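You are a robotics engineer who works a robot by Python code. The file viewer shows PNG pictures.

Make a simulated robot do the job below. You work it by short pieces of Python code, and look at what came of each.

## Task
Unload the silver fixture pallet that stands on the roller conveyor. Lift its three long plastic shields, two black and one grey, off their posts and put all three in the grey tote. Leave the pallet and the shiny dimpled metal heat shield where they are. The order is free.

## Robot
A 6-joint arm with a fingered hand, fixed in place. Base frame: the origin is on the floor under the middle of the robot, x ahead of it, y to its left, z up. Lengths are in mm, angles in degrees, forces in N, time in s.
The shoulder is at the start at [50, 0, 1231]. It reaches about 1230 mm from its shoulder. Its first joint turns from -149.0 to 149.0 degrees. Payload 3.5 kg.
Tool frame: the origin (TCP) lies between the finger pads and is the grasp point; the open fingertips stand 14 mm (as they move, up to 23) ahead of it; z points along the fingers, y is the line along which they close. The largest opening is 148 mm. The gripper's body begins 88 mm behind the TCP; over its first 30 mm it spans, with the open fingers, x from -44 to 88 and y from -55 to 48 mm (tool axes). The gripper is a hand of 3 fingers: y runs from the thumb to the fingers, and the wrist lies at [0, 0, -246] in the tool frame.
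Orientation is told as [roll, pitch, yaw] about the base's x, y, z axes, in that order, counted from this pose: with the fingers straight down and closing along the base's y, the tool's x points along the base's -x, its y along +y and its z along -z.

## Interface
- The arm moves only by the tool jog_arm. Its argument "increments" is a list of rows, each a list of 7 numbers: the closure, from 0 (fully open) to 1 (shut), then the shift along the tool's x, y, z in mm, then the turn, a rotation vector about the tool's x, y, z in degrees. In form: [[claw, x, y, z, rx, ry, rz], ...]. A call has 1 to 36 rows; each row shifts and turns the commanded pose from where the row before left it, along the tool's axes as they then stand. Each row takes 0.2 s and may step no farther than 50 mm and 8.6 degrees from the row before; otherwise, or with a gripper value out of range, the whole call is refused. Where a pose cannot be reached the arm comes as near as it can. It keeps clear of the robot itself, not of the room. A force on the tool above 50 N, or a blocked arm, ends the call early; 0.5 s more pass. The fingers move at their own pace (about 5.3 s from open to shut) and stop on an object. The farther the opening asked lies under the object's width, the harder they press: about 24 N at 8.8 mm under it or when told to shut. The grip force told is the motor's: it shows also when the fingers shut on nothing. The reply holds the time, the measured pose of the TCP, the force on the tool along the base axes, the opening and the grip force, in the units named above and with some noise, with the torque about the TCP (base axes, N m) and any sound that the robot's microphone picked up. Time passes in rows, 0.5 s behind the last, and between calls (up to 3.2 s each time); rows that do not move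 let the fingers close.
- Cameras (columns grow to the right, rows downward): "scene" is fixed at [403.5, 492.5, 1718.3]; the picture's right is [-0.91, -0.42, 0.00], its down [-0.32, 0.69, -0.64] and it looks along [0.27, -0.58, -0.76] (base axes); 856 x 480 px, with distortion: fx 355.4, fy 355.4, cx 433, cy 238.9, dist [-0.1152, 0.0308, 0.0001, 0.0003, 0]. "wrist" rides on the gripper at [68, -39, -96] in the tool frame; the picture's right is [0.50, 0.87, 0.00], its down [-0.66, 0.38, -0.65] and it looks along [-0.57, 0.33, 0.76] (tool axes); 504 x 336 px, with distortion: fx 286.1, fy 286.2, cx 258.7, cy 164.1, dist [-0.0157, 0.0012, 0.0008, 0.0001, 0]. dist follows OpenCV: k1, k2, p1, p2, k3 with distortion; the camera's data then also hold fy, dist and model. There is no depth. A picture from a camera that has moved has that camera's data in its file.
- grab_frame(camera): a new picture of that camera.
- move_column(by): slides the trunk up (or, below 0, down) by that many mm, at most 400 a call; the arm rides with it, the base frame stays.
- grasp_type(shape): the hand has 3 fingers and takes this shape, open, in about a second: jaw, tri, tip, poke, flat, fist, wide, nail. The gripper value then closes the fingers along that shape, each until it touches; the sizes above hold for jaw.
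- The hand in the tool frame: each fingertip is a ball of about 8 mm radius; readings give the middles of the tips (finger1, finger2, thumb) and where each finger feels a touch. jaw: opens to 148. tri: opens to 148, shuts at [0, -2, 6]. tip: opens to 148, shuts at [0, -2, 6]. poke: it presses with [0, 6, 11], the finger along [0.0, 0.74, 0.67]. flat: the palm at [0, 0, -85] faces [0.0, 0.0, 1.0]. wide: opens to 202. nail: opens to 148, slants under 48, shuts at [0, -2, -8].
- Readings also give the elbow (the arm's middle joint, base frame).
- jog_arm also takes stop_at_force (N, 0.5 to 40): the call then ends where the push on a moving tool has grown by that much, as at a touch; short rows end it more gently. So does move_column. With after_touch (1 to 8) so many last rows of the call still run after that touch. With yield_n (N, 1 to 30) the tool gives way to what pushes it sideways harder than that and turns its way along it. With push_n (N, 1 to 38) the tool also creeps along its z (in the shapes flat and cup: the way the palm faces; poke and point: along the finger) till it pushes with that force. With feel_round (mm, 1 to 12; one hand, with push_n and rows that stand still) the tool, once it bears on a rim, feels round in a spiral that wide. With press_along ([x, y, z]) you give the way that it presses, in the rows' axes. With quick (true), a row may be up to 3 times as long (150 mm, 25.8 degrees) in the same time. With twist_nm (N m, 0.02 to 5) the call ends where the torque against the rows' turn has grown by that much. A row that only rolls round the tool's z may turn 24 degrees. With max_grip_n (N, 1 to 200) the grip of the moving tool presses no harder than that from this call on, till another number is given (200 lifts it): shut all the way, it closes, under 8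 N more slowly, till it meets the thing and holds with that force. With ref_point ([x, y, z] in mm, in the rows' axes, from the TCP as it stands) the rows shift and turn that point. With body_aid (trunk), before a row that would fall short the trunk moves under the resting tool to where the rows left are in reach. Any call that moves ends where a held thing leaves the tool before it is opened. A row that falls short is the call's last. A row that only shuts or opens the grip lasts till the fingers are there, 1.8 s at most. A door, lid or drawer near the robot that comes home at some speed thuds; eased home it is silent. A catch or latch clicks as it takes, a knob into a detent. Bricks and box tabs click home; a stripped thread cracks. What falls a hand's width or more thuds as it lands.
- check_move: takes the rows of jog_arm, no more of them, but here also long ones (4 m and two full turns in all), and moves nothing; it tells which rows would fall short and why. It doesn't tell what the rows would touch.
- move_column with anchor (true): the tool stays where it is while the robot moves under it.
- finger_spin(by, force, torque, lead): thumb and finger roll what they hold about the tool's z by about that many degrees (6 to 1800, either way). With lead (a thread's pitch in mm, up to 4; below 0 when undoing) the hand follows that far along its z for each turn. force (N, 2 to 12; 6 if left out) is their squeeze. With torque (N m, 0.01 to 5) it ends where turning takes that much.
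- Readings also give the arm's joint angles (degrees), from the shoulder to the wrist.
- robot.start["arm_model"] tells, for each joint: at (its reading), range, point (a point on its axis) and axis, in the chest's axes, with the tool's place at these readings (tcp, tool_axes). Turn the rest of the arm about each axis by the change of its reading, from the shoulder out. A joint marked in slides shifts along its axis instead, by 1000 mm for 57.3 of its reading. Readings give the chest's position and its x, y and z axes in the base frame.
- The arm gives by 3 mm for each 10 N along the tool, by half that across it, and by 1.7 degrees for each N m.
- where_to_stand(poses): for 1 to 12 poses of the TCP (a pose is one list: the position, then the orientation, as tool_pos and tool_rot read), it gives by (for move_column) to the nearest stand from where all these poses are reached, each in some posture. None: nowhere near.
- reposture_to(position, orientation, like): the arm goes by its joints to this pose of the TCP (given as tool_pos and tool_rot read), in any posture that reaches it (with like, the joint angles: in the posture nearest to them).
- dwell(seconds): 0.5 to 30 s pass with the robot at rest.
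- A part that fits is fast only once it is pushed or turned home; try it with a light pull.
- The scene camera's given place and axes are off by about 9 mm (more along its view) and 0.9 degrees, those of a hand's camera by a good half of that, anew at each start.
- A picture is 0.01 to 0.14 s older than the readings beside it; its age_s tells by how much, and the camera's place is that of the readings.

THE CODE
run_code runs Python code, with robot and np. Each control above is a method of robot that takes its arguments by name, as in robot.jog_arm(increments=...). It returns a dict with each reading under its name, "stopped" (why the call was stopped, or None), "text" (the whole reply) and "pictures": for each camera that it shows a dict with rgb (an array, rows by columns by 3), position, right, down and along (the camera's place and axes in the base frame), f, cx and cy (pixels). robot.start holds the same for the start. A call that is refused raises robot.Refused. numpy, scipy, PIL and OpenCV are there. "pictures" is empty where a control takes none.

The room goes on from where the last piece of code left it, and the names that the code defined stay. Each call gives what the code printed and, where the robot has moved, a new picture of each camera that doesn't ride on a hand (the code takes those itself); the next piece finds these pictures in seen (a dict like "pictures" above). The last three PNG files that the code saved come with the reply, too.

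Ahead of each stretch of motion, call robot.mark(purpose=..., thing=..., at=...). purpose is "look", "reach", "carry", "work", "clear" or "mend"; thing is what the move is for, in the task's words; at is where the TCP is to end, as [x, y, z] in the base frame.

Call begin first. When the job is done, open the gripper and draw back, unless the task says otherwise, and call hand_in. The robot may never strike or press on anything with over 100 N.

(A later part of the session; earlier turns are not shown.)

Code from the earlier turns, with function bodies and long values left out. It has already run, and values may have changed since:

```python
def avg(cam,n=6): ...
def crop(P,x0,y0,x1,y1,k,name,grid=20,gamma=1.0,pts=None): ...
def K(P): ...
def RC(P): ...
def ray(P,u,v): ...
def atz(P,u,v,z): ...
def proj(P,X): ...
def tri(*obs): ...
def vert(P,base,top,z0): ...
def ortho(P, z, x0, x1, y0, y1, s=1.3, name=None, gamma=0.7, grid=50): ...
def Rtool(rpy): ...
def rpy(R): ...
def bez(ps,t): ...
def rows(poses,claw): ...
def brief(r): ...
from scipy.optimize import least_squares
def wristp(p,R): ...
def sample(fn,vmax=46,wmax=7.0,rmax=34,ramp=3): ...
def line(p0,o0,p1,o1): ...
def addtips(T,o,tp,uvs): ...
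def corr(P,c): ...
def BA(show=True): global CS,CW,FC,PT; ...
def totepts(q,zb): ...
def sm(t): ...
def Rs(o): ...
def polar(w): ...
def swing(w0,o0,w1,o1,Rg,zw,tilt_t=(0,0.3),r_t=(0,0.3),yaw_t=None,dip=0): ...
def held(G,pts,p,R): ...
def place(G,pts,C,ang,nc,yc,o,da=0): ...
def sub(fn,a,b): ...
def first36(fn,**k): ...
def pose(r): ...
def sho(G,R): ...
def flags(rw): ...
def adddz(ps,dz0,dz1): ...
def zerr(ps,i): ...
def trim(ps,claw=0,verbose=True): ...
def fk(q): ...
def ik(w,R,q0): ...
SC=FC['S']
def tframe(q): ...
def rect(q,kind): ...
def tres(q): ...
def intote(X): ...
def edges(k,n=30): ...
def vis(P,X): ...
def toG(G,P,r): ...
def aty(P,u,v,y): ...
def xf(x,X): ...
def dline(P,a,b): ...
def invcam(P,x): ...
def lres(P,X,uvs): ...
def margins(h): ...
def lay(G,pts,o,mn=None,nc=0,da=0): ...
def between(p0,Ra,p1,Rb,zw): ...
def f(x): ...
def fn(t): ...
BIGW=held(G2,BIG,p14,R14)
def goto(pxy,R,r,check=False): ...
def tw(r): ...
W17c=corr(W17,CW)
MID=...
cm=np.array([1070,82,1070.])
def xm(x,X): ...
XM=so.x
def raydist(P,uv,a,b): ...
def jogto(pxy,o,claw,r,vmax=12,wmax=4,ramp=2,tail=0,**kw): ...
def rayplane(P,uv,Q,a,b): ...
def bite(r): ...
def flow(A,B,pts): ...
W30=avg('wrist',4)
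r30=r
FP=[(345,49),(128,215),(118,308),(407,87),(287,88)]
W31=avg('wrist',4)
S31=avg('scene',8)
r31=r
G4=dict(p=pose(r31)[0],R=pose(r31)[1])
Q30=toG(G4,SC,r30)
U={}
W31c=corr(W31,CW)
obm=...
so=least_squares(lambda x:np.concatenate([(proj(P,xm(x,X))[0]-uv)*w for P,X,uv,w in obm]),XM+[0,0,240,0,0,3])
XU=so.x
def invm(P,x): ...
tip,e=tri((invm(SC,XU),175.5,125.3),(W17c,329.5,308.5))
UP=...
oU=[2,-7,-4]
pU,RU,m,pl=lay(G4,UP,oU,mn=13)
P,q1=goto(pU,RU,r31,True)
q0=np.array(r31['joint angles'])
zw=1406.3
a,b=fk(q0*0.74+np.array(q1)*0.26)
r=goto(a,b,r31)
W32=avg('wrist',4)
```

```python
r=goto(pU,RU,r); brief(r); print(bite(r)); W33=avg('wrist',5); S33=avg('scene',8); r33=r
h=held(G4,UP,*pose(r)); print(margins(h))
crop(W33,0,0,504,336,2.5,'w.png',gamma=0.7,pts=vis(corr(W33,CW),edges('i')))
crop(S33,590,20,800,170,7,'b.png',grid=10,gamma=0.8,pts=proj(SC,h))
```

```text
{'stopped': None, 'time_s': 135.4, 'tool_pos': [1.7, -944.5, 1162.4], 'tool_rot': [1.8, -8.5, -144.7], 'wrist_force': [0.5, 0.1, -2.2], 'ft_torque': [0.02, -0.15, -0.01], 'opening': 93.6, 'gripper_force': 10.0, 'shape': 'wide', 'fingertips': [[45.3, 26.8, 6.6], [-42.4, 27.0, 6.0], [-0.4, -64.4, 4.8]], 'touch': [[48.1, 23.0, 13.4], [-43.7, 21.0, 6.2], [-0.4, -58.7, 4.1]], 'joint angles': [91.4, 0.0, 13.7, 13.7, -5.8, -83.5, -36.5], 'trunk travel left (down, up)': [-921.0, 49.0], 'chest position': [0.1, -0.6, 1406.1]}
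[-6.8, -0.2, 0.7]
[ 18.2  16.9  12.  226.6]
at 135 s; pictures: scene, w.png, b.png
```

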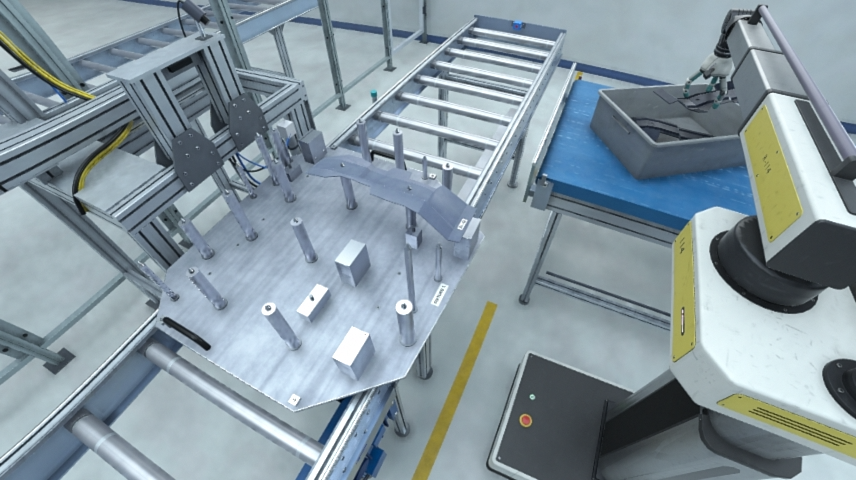

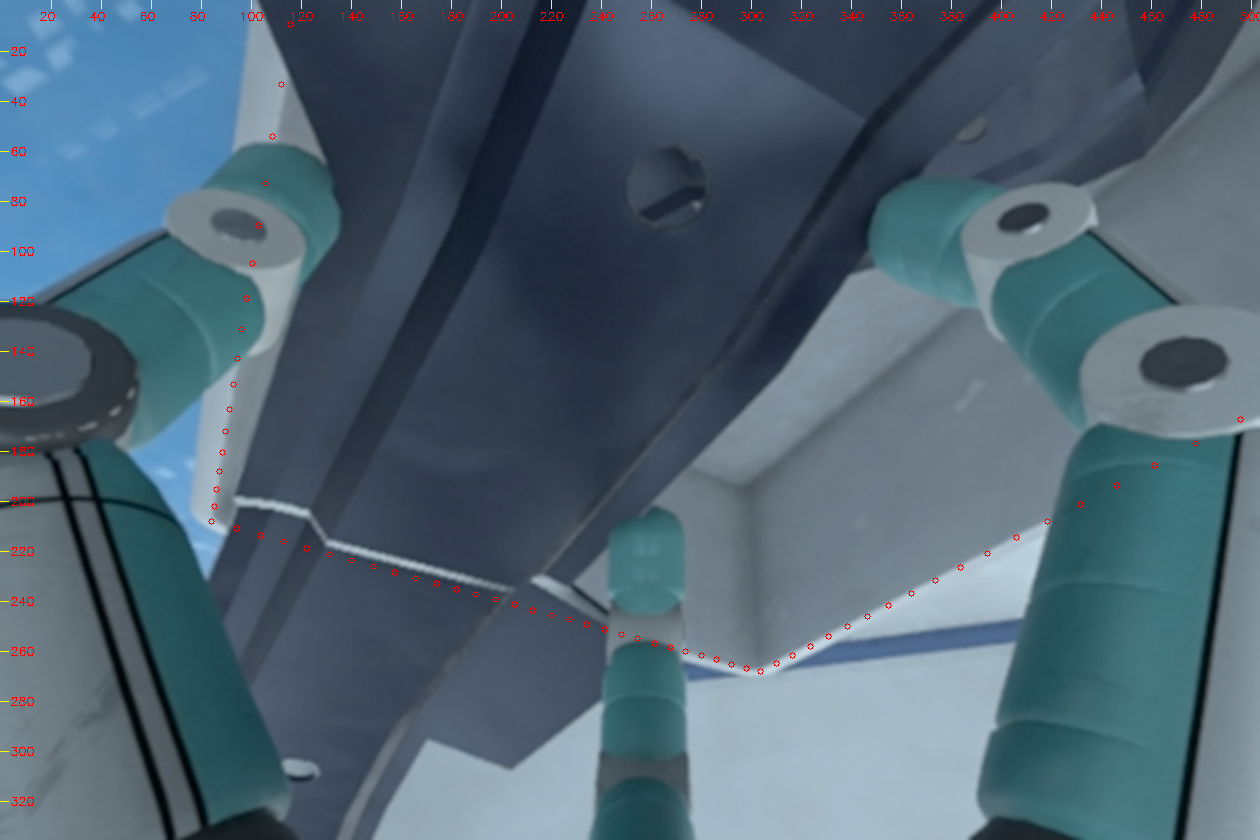

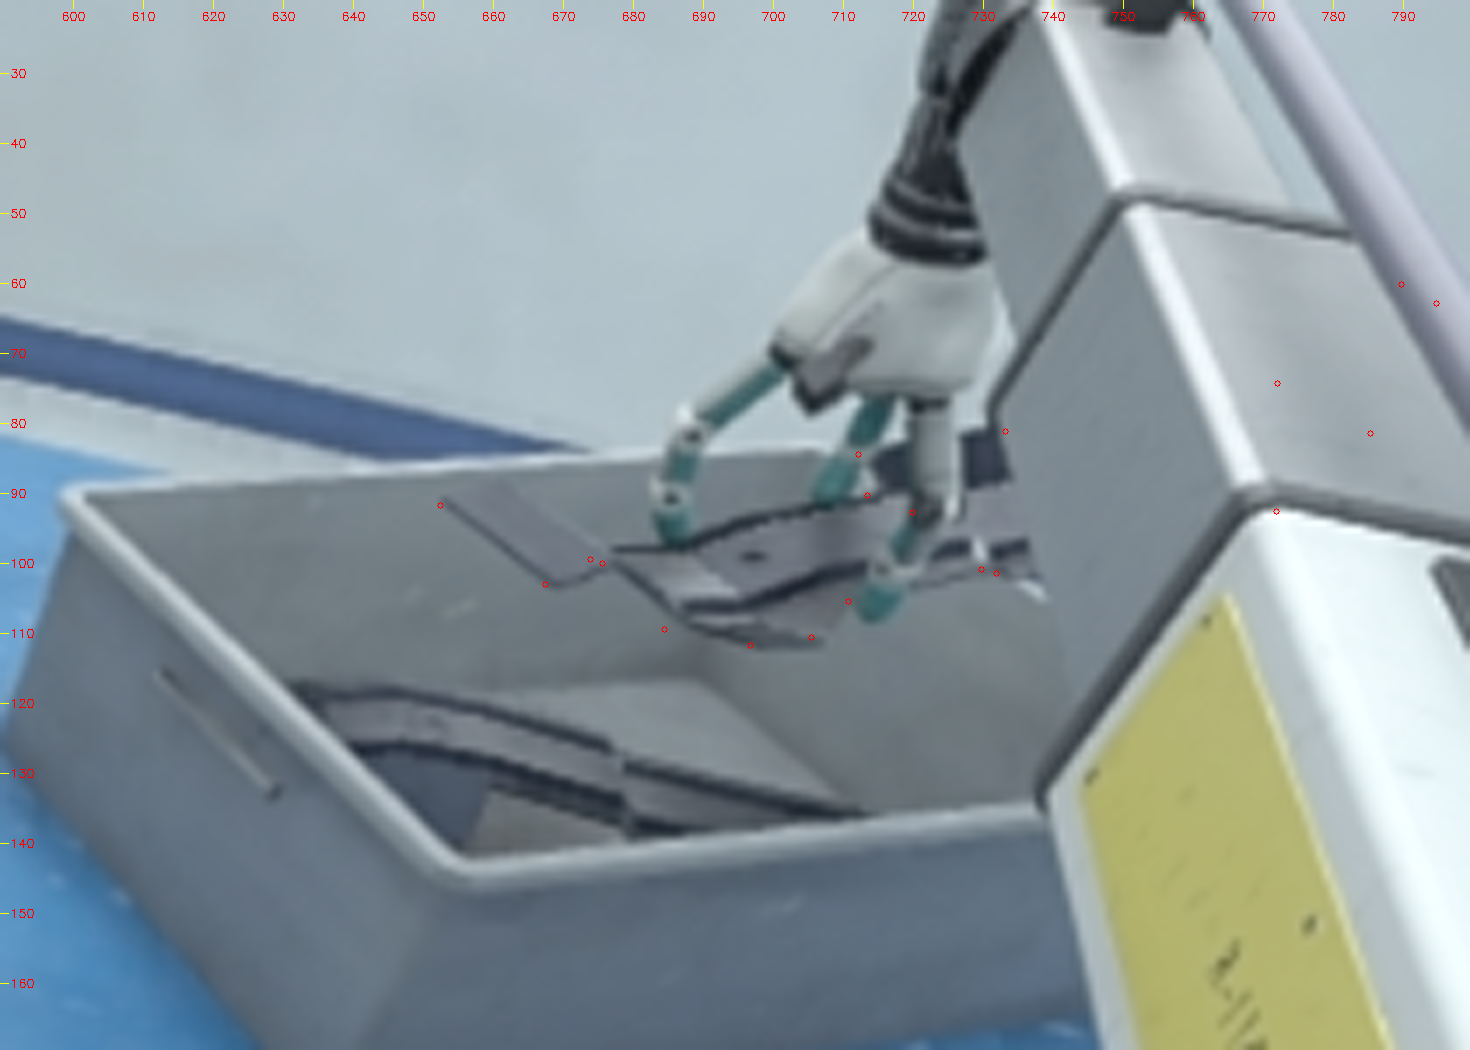

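```python
r=robot.move_column(by=-246,stop_at_force=2); print(r['text']); W34=avg('wrist',5); S34=avg('scene',8); r34=r
h=held(G4,UP,*pose(r)); print(intote(h))
crop(W34,0,0,504,336,2.5,'w.png',gamma=0.6)
crop(S34,590,50,800,170,7,'b.png',grid=10,gamma=0.8,pts=proj(SC,h))
```

```text
time_s: 149.9
tool_pos: [2.5, -945.1, 927.2]
tool_rot: [1.8, -8.7, -144.8]
wrist_force: [0.3, 0.1, -1.2]
ft_torque: [0.0, -0.05, -0.07]
opening: 93.6
gripper_force: 9.6
shape: wide
fingertips: [[45.3, 26.8, 6.6], [-42.4, 27.0, 6.0], [-0.4, -64.4, 4.8]]
touch: [[48.7, 23.8, 15.5], [-43.1, 20.8, 4.8], [-0.6, -59.9, 3.5]]
joint angles: [91.3, 0.0, 13.7, 13.7, -5.9, -83.4, -36.5]
elbow: [32.1, -820.8, 1170.6]
trunk travel left (down, up): [-684.0, 286.0]
chest position: [-0.5, -0.2, 1169.8]
chest axes: [[1.0, 0.0, 0.0], [0.0, 1.0, 0.0002], [0.0, -0.0002, 1.0]]
stopped: the force on the tool changed by as much as was asked; the commanded pose is now the measured one
[[-256.1   80.4 1033. ]
 [-255.8  101.4 1032.4]
 [ 255.9  132.1  931.2]
 [ 252.6   47.9  927. ]
 [ 226.6  131.3  940. ]
 [ 155.7  172.   915.6]
 [ 120.7  173.3  918. ]
 [  72.3  145.3  917.9]
 [ -11.9  148.2  929.5]
 [-150.   165.3  962.7]
 [-215.4  140.3  986.8]
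 [-221.8   80.4  984.3]
 [ -94.7   51.   950.8]
 [ -16.5   39.4  936.2]
 [  -1.2   68.3  929.4]
 [ 152.9   60.2  898. ]
 [ 157.1  125.1  896.6]
 [ -20.8  133.5  923. ]
 [ -24.3   79.6  924.9]]
at 150 s; pictures: scene, w.png, b.png
```

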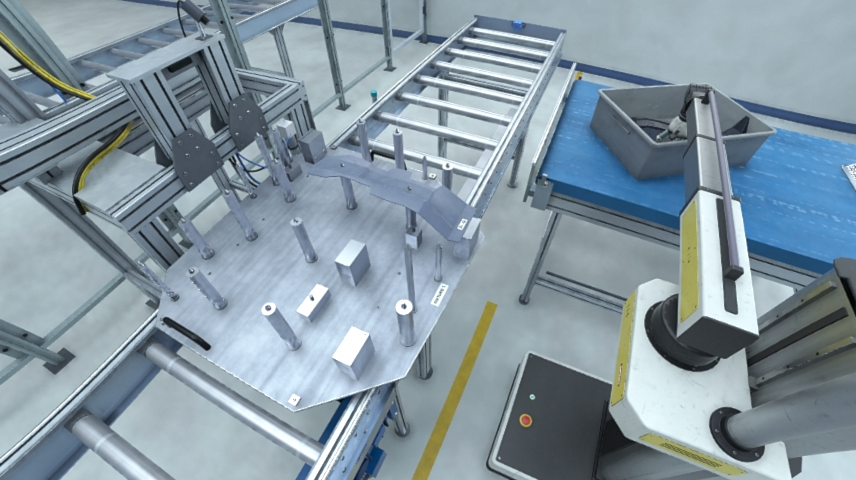

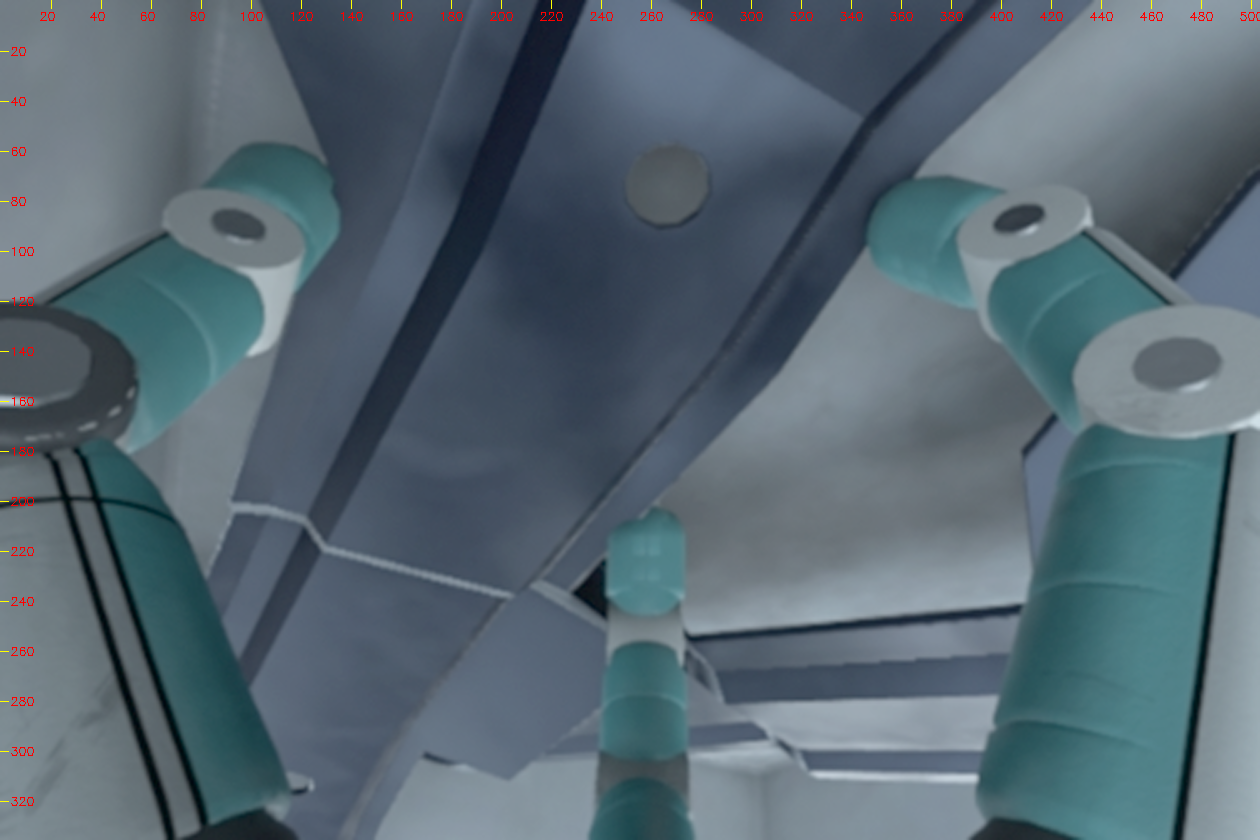

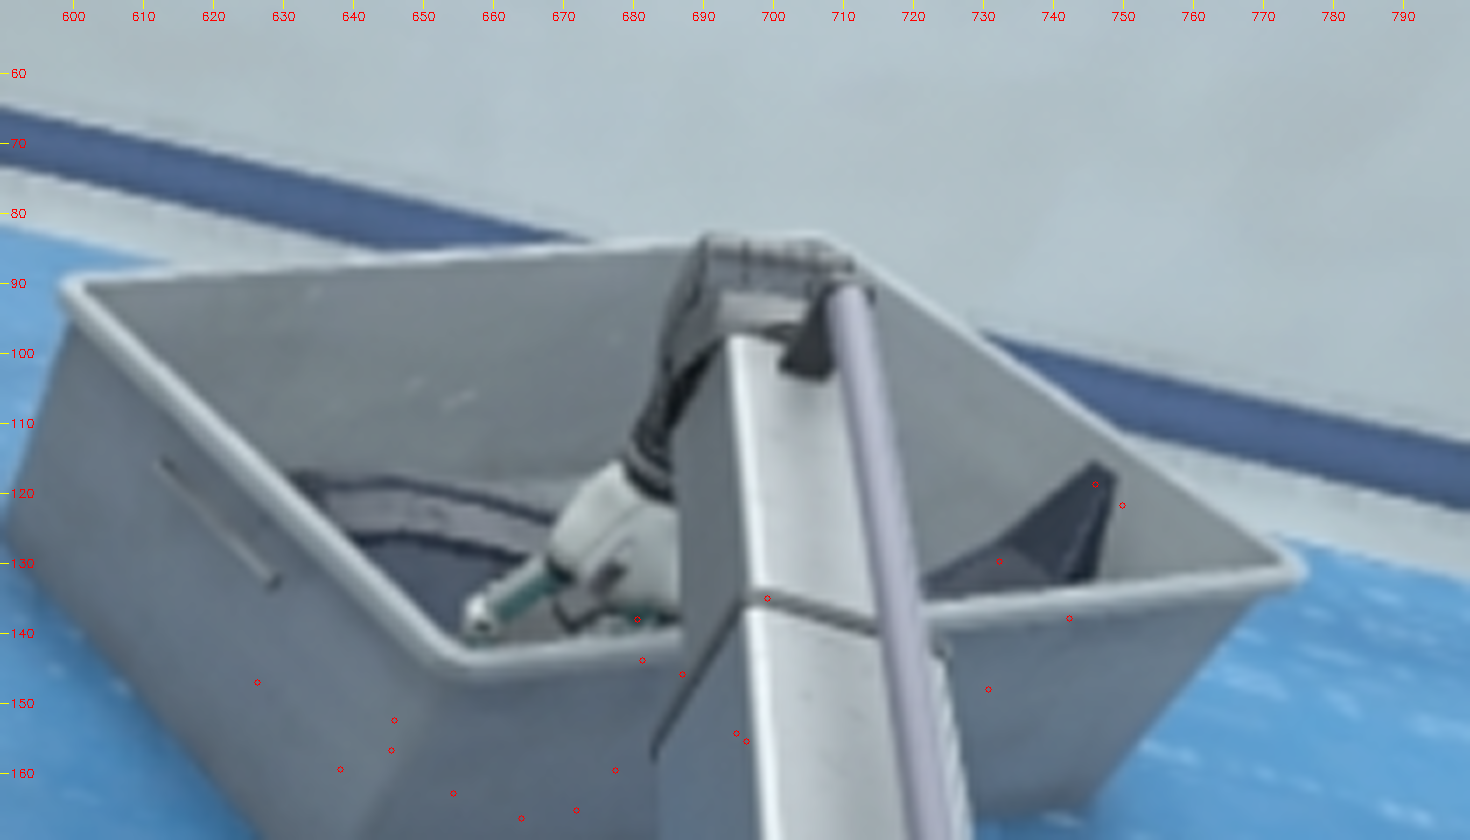

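```python
robot.mark(purpose='clear',thing='narrow black plastic shield',at=[2,-945,1185])
r=robot.jog_arm(increments=[[0.33,0,0,0,0,0,0]]*2); print(r['text'])
if r['opening']>122 and not any(r.get('touch') or []):
    r=robot.move_column(by=258); brief(r)
W35=avg('wrist',5); S35=avg('scene',8); r35=r
crop(W35,0,0,504,336,3,'w.png',gamma=0.6,pts=vis(corr(W35,CW),edges('i')))
crop(S35,590,50,800,170,7,'b.png',grid=10,gamma=0.8)
```

```text
time_s: 152.0
tool_pos: [2.5, -945.1, 927.3]
tool_rot: [1.7, -8.7, -144.7]
wrist_force: [0.7, -0.3, 0.7]
mean force: [0.02, 0.22, 0.02]
ft_torque: [-0.01, 0.0, 0.07]
opening: 136.1
gripper_force: 0.0
shape: wide
fingertips: [[65.4, 38.3, 6.1], [-66.1, 38.9, 5.3], [0.5, -74.6, 6.8]]
touch: [-, [-74.3, 36.6, 11.6], -]
joint angles: [91.3, 0.0, 13.7, 13.7, -6.0, -83.5, -36.6]
elbow: [32.1, -820.8, 1170.6]
joints allow a turn about the tool's z of: [200.0, -130.0]
trunk travel left (down, up): [-684.0, 286.0]
chest position: [-0.5, -0.1, 1169.7]
chest axes: [[1.0, 0.0, 0.0], [0.0, 1.0, 0.0001], [0.0, -0.0001, 1.0]]
at 152 s; pictures: scene, w.png, b.png
```

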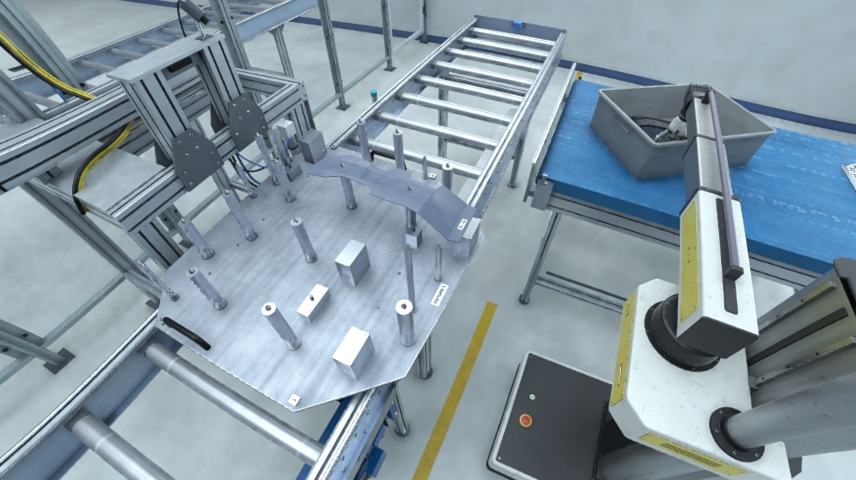

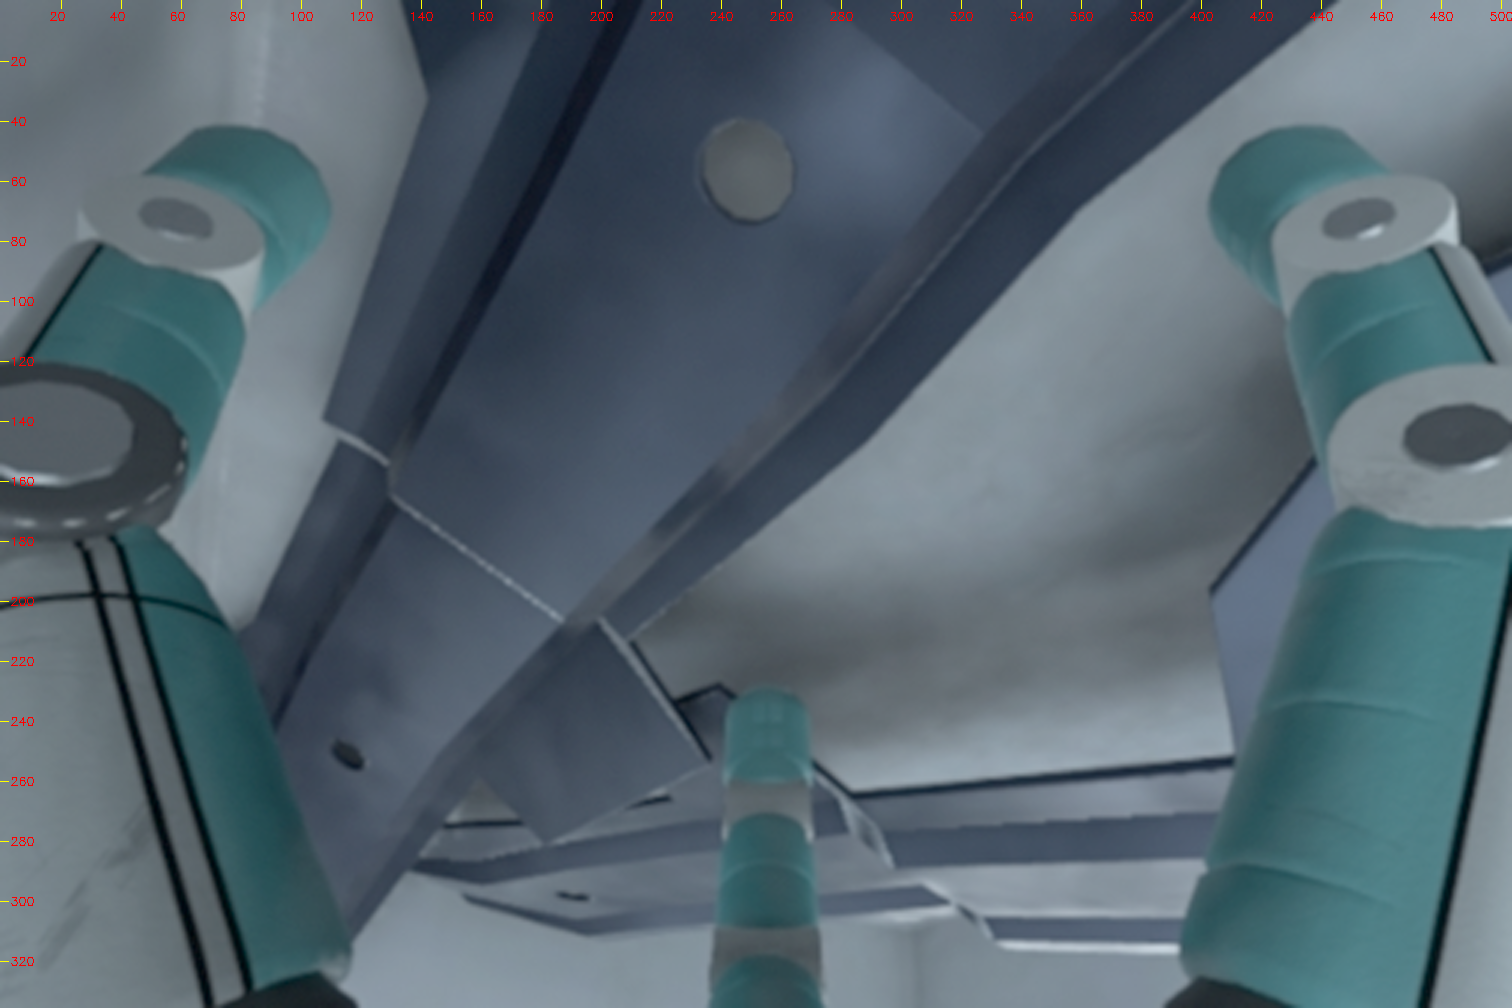

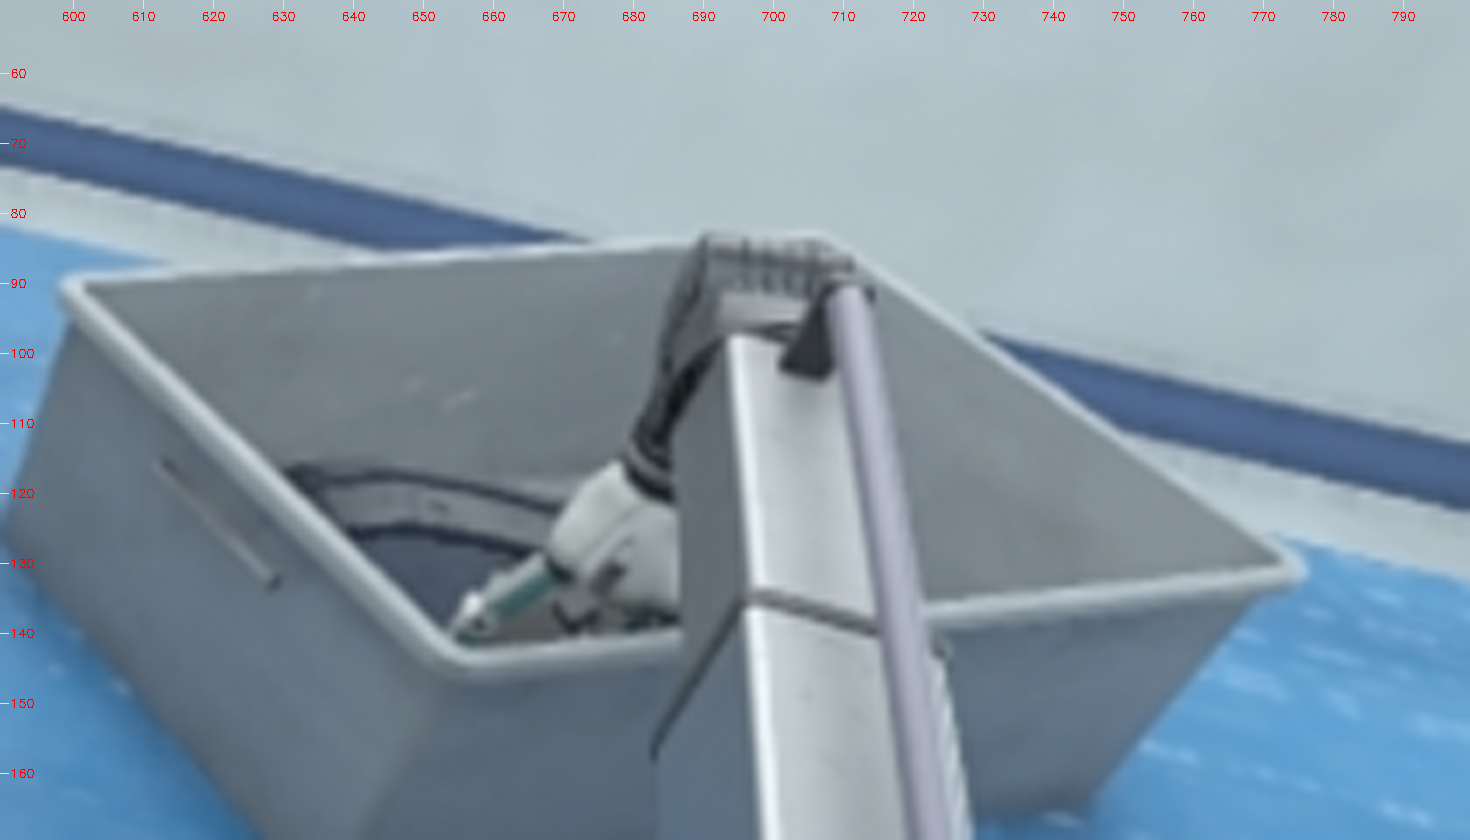

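```python
r=robot.move_column(by=262); brief(r)
W36=avg('wrist',5); S36=avg('scene',16); r36=r; W36c=corr(W36,CW)
crop(W36,0,0,504,336,3,'w.png',gamma=0.6,pts=vis(W36c,edges('i')))
crop(S36,590,50,800,170,7,'b.png',grid=10,gamma=0.8)
for n,uv in [('flange far',(369.5,193.7)),('flange near',(403,205)),('crease L',(418.5,212.5)),('L narrow',(370,186)),('tab near',(411.5,172)),('tab near0',(408.5,178.5)),('R notch',(435,188)),('R wing',(442,185))]:
    print(n,[atz(SC,*uv,z) for z in (1040,1050,1060)])
print(atz(SC,447,166,1095),atz(SC,447,166,1060),vert(SC,(424.3,177.5),(424,155.5),904))
```

```text
{'stopped': None, 'time_s': 155.5, 'tool_pos': [1.4, -945.2, 1187.7], 'tool_rot': [1.7, -8.7, -144.7], 'wrist_force': [0.7, 0.1, -0.5], 'ft_torque': [0.0, 0.0, 0.01], 'opening': 136.2, 'gripper_force': 0.0, 'shape': 'wide', 'fingertips': [[65.4, 38.3, 6.1], [-66.5, 37.5, 5.9], [0.5, -74.6, 6.8]], 'joint angles': [91.4, 0.0, 13.7, 13.7, -6.0, -83.5, -36.5], 'trunk travel left (down, up)': [-946.0, 24.0], 'chest position': [0.1, -0.4, 1430.7]}
flange far [array([ 868.7, -109.9, 1040. ]), array([ 861.9, -101.2, 1050. ]), array([ 855.2,  -92.5, 1060. ])]
flange near [array([ 761.7, -109. , 1040. ]), array([ 756.4, -100.3, 1050. ]), array([ 751.2,  -91.6, 1060. ])]
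crease L [array([ 710.8, -101. , 1040. ]), array([ 706.3,  -92.4, 1050. ]), array([ 701.9,  -83.8, 1060. ])]
L narrow [array([ 884.3, -138.4, 1040. ]), array([ 877.3, -129.3, 1050. ]), array([ 870.3, -120.2, 1060. ])]
tab near [array([ 803.4, -243.5, 1040. ]), array([ 797.6, -232.9, 1050. ]), array([ 791.7, -222.2, 1060. ])]
tab near0 [array([ 798.1, -213.4, 1040. ]), array([ 792.3, -203.2, 1050. ]), array([ 786.6, -192.9, 1060. ])]
R notch [array([ 710.5, -208. , 1040. ]), array([ 706. , -197.8, 1050. ]), array([ 701.6, -187.7, 1060. ])]
R wing [array([ 697.4, -228.1, 1040. ]), array([ 693.2, -217.6, 1050. ]), array([ 688.9, -207.2, 1060. ])]
[ 692.9 -249.6 1095. ] [ 708.9 -290.5 1060. ] (array([ 827.9, -380.4,  904. ]), array([ 827.7, -380.5,  999.4]))
at 156 s; pictures: scene, w.png, b.png
```

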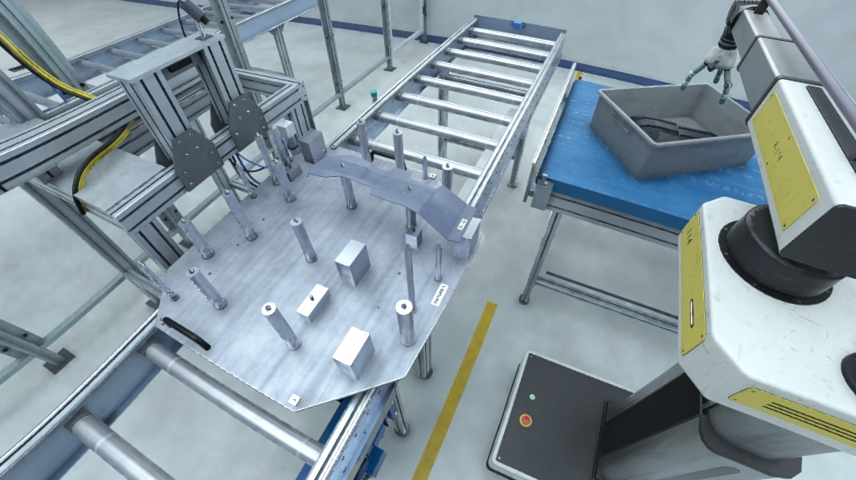

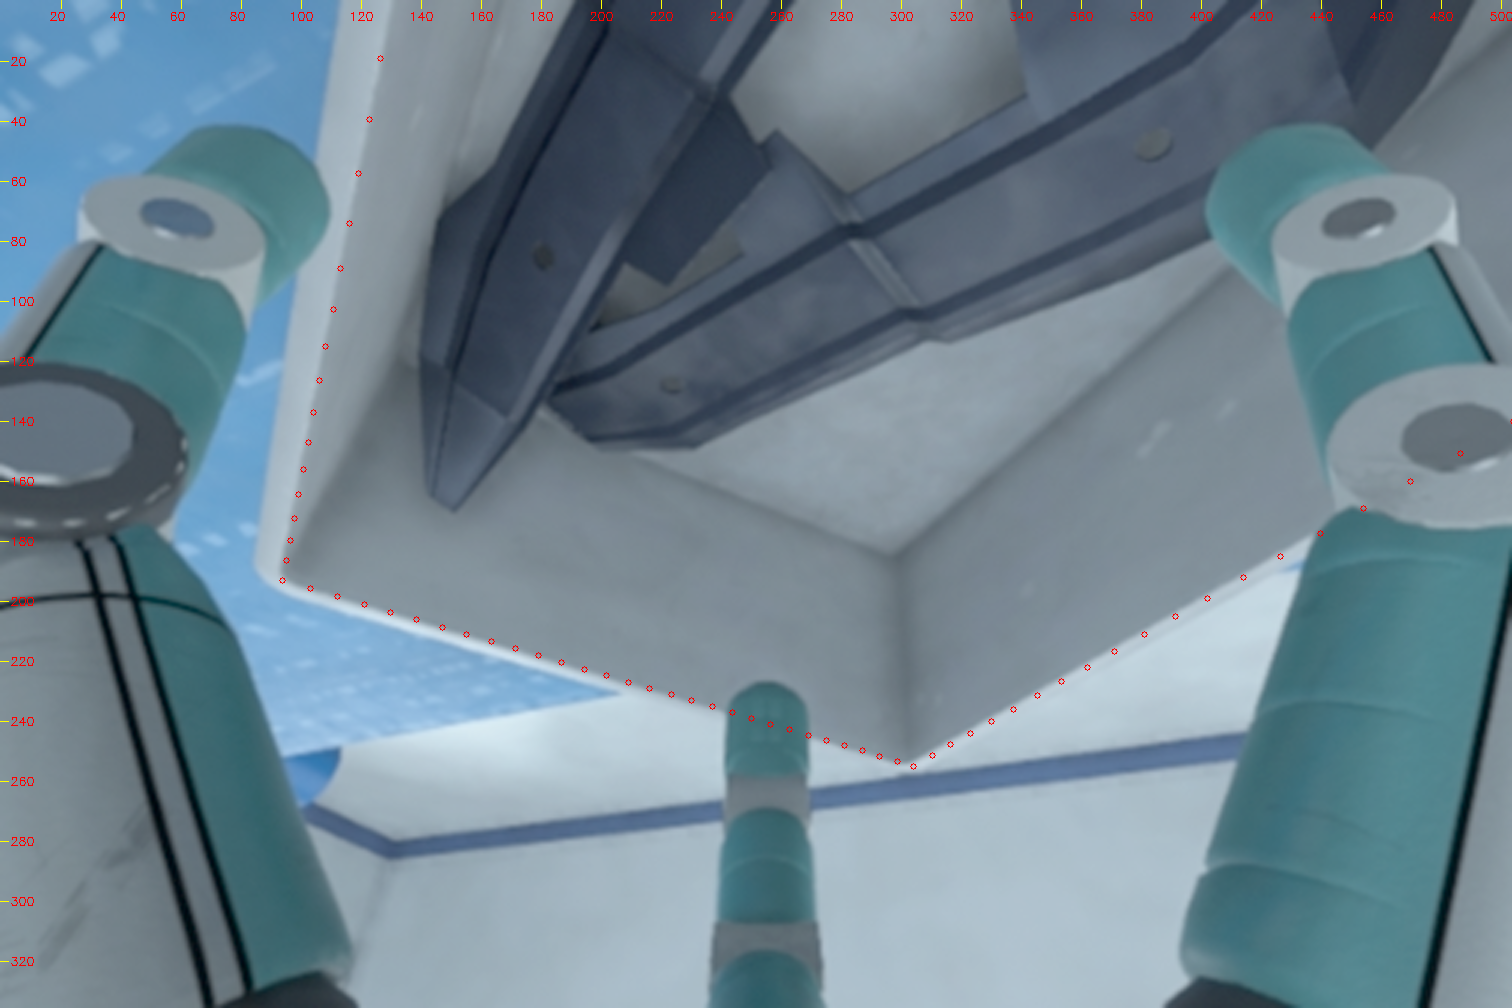

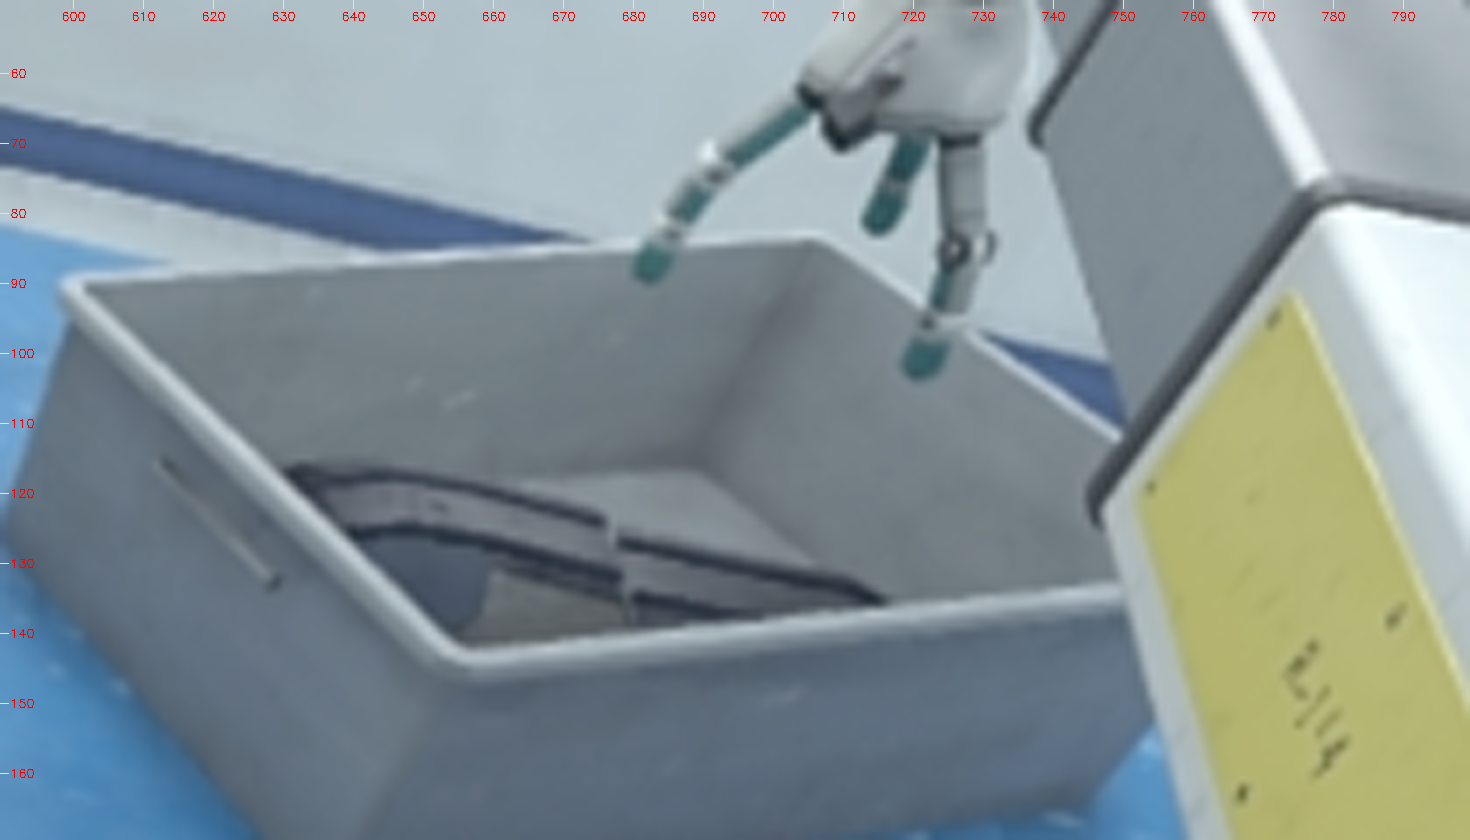

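```python
Rg=Rtool([0,0,-180]); P,q1=goto([829,-171],Rg,dict(r,**{'joint angles':[12,0,10,10,0,-90,78]}),True); print(P,q1)
q0=np.array(r['joint angles'])
for t in np.linspace(0,1,6): print(fk(q0*(1-t)+np.array(q1)*t)[0]+[0,0,1431])
robot.mark(purpose='reach',thing='grey plastic shield',at=[829,-171,1045])
r=robot.reposture_to(position=P.tolist(),orientation=[0,0,-180],like=q1); brief(r)
W37=avg('wrist',8); S37=avg('scene',4); r37=r; W37c=corr(W37,CW)
crop(W37,0,0,504,336,3,'w.png',gamma=1.1)
```

```text
[ 829.  -171.  1185.5] [12.380756928807177, 0.0, 10.24785060995838, 10.24785060995838, -6.043213281941676e-06, -89.99755194174921, 77.61924319265648]
[   1.3 -945.  1188.2]
[ 258.  -892.6 1187.2]
[ 482.7 -774.  1186.4]
[ 659.4 -602.6 1185.8]
[ 776.7 -395.4 1185.5]
[ 829.  -171.1 1185.4]
{'stopped': None, 'time_s': 160.7, 'tool_pos': [829.4, -170.9, 1184.9], 'tool_rot': [0.1, 0.0, 179.6], 'wrist_force': [-1.1, 0.9, -0.3], 'ft_torque': [-0.02, 0.02, -0.01], 'opening': 136.2, 'gripper_force': 0.0, 'shape': 'wide', 'fingertips': [[65.4, 38.3, 6.1], [-66.5, 37.5, 5.9], [0.5, -74.6, 6.8]], 'joint angles': [12.3, 0.0, 10.2, 10.2, -0.1, -90.1, 77.9], 'trunk travel left (down, up)': [-946.0, 24.0], 'chest position': [0.4, 0.6, 1431.5]}
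at 161 s; pictures: scene, w.png
```

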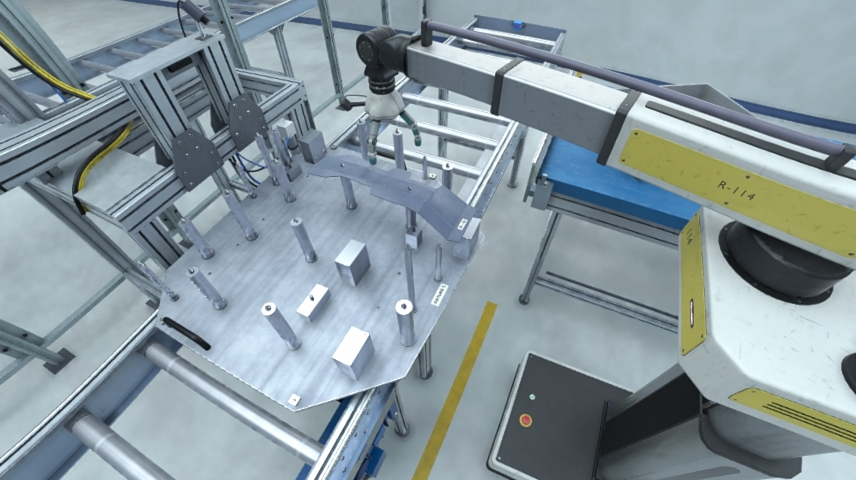

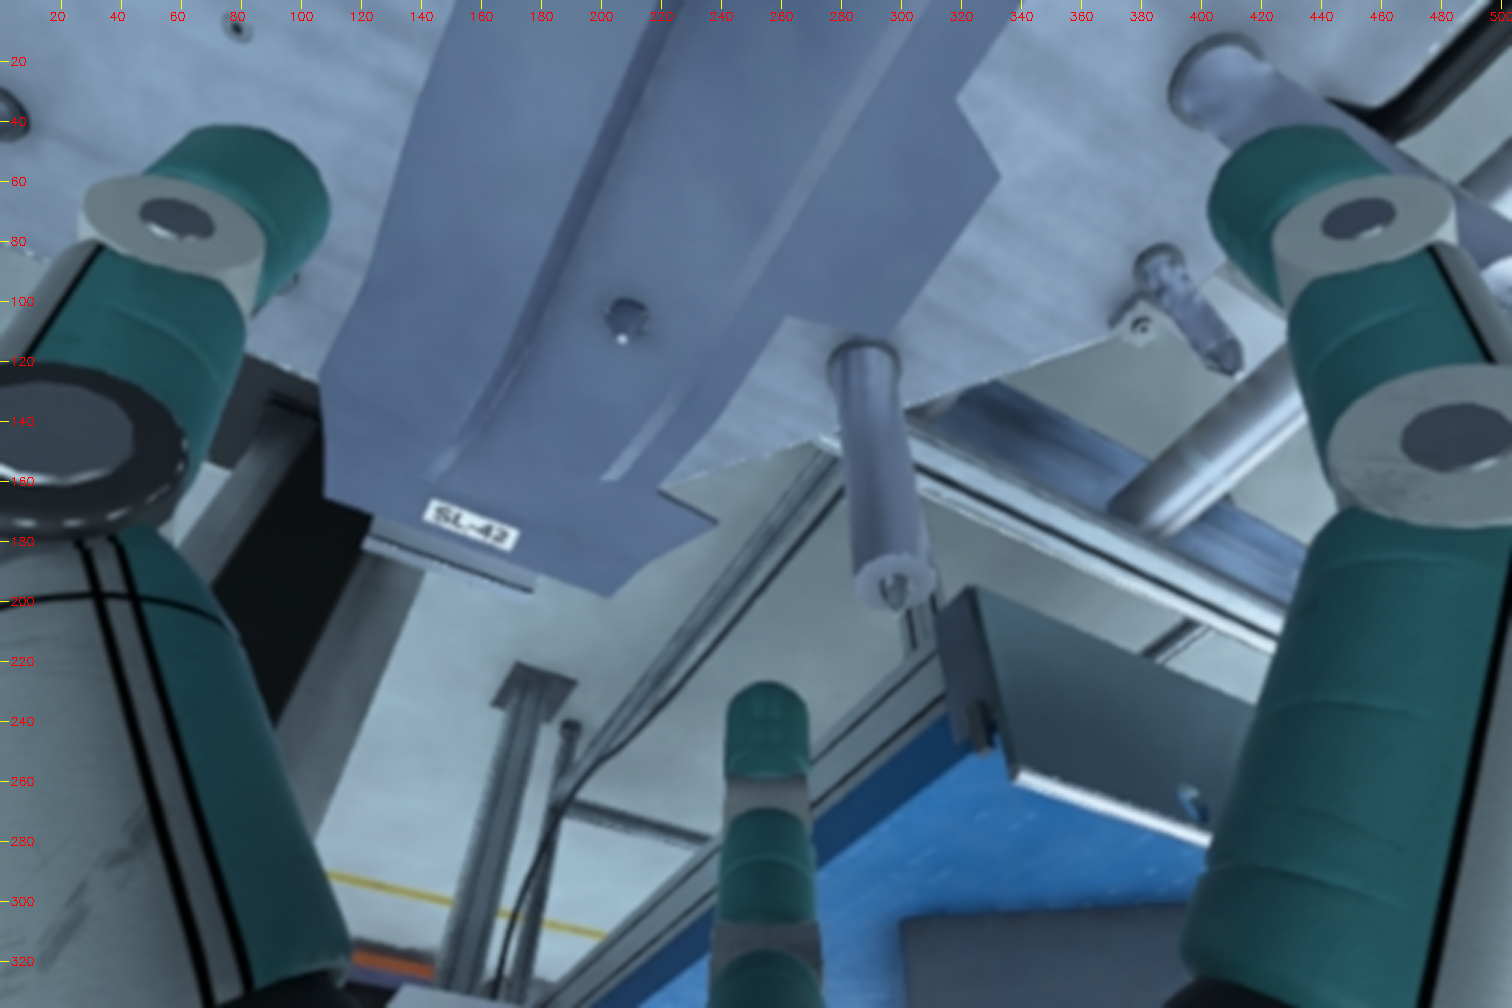

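```python
ms={'flange near':((403,205),(120,97)),'tab near0':((408.5,178.5),(262,105)),'tab near':((411.5,172),(294,113)),'tab far':((393.5,167.8),(333,58)),'tab far0':((387,171),(318,33)),'R notch':((435,188),(219,162)),'R wing':((442,185),(239,173.5)),'foot L':((458.5,241),(108,165)),'foot R':((476,208),(203,198.5)),'t3':((447,166),(297.5,193))}
for k,(s,w) in ms.items(): print(k,tri((SC,*s),(W37c,*w)))
for uv in [(152,0),(139,33),(120,97)]:
    print(uv,rayplane(W37c,uv,SC,(369.5,193.7),(403,205)).round(1))
S=avg('scene',8)
crop(S,310,130,500,260,6,'a.png',grid=10)
crop(W37,0,0,504,336,2,'b.png')
brief(r)
```

```text
flange near (array([ 744.4,  -84.2, 1071.1]), [2.3, 2.3])
tab near0 (array([ 788.1, -196.1, 1057.2]), [0.2, 0.2])
tab near (array([ 794.5, -227.1, 1055.3]), [0.1, 0.1])
tab far (array([ 853. , -225.5, 1053.1]), [0.6, 0.6])
tab far0 (array([ 862.5, -202.7, 1054.5]), [0.2, 0.2])
R notch (array([ 704.1, -192.3, 1054.6]), [0.6, 0.6])
R wing (array([ 694.3, -220.7, 1047.3]), [0.2, 0.2])
foot L (array([ 585.9,  -81. , 1005.1]), [0.3, 0.3])
foot R (array([ 585.8, -215.4, 1004.1]), [0.7, 0.7])
t3 (array([ 709.4, -290.6, 1058.9]), [0.9, 0.9])
(152, 0) [ 824.8  -87.1 1065.9]
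(139, 33) [ 799.6  -85.4 1067.6]
(120, 97) [ 740.   -85.  1067.5]
{'stopped': None, 'time_s': 160.7, 'tool_pos': [829.4, -170.9, 1184.9], 'tool_rot': [0.1, 0.0, 179.6], 'wrist_force': [-1.1, 0.9, -0.3], 'ft_torque': [-0.02, 0.02, -0.01], 'opening': 136.2, 'gripper_force': 0.0, 'shape': 'wide', 'fingertips': [[65.4, 38.3, 6.1], [-66.5, 37.5, 5.9], [0.5, -74.6, 6.8]], 'joint angles': [12.3, 0.0, 10.2, 10.2, -0.1, -90.1, 77.9], 'trunk travel left (down, up)': [-946.0, 24.0], 'chest position': [0.4, 0.6, 1431.5]}
at 161 s; pictures: a.png, b.png
```

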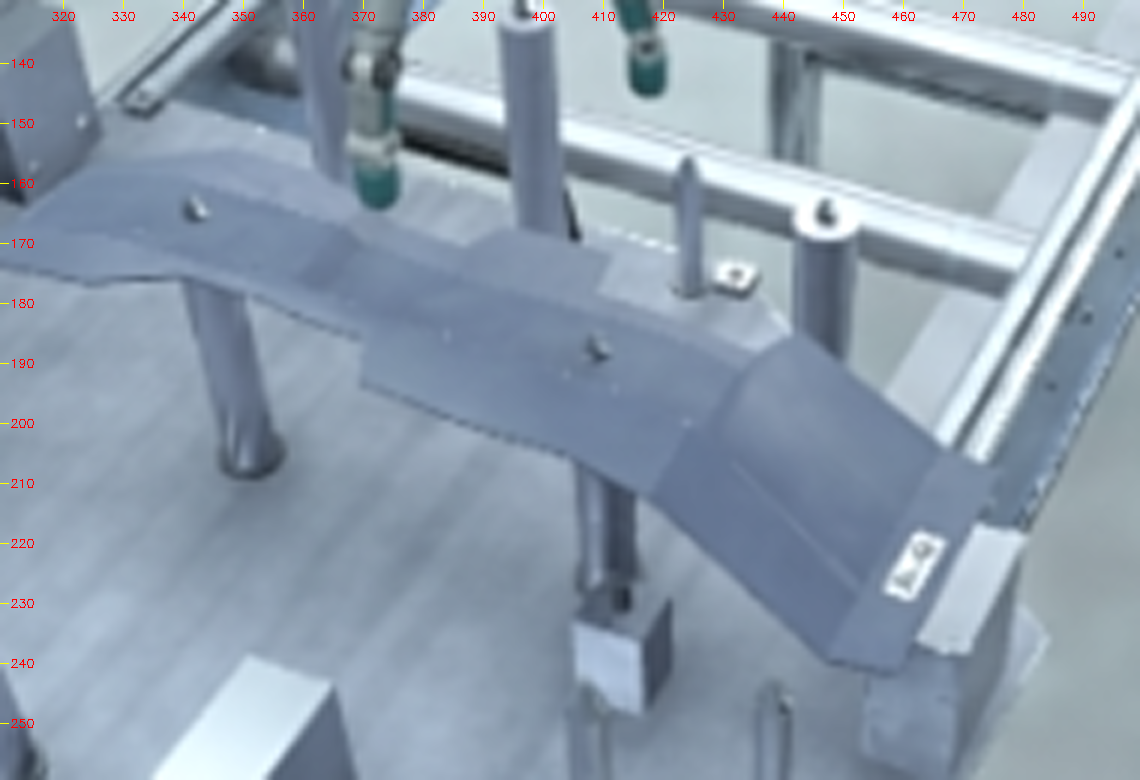

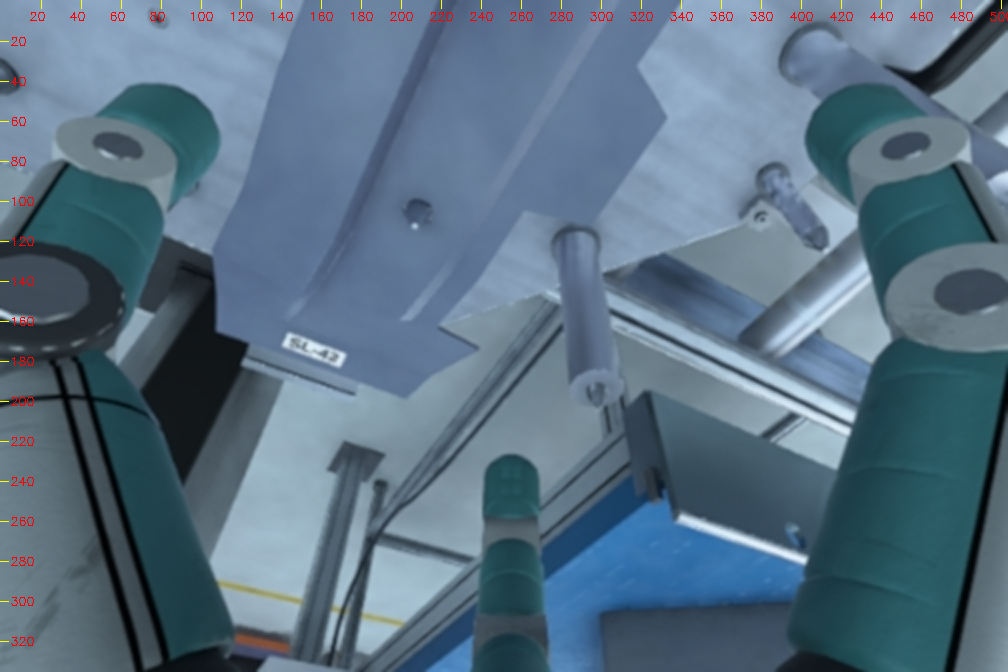

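```python
def enh(P,lo,hi):
    Q=dict(P); Q['rgb']=np.clip((P['rgb'].astype(float)-lo)*255/(hi-lo),0,255).astype(np.uint8); return Q
S=avg('scene',24); W38=avg('wrist',24); W38c=corr(W38,CW)
crop(enh(S,80,190),350,155,450,225,11,'a.png',grid=10)
crop(enh(W38,90,200),90,0,350,210,4,'b.png',grid=10)
```

```text
at 161 s; pictures: a.png, b.png
```

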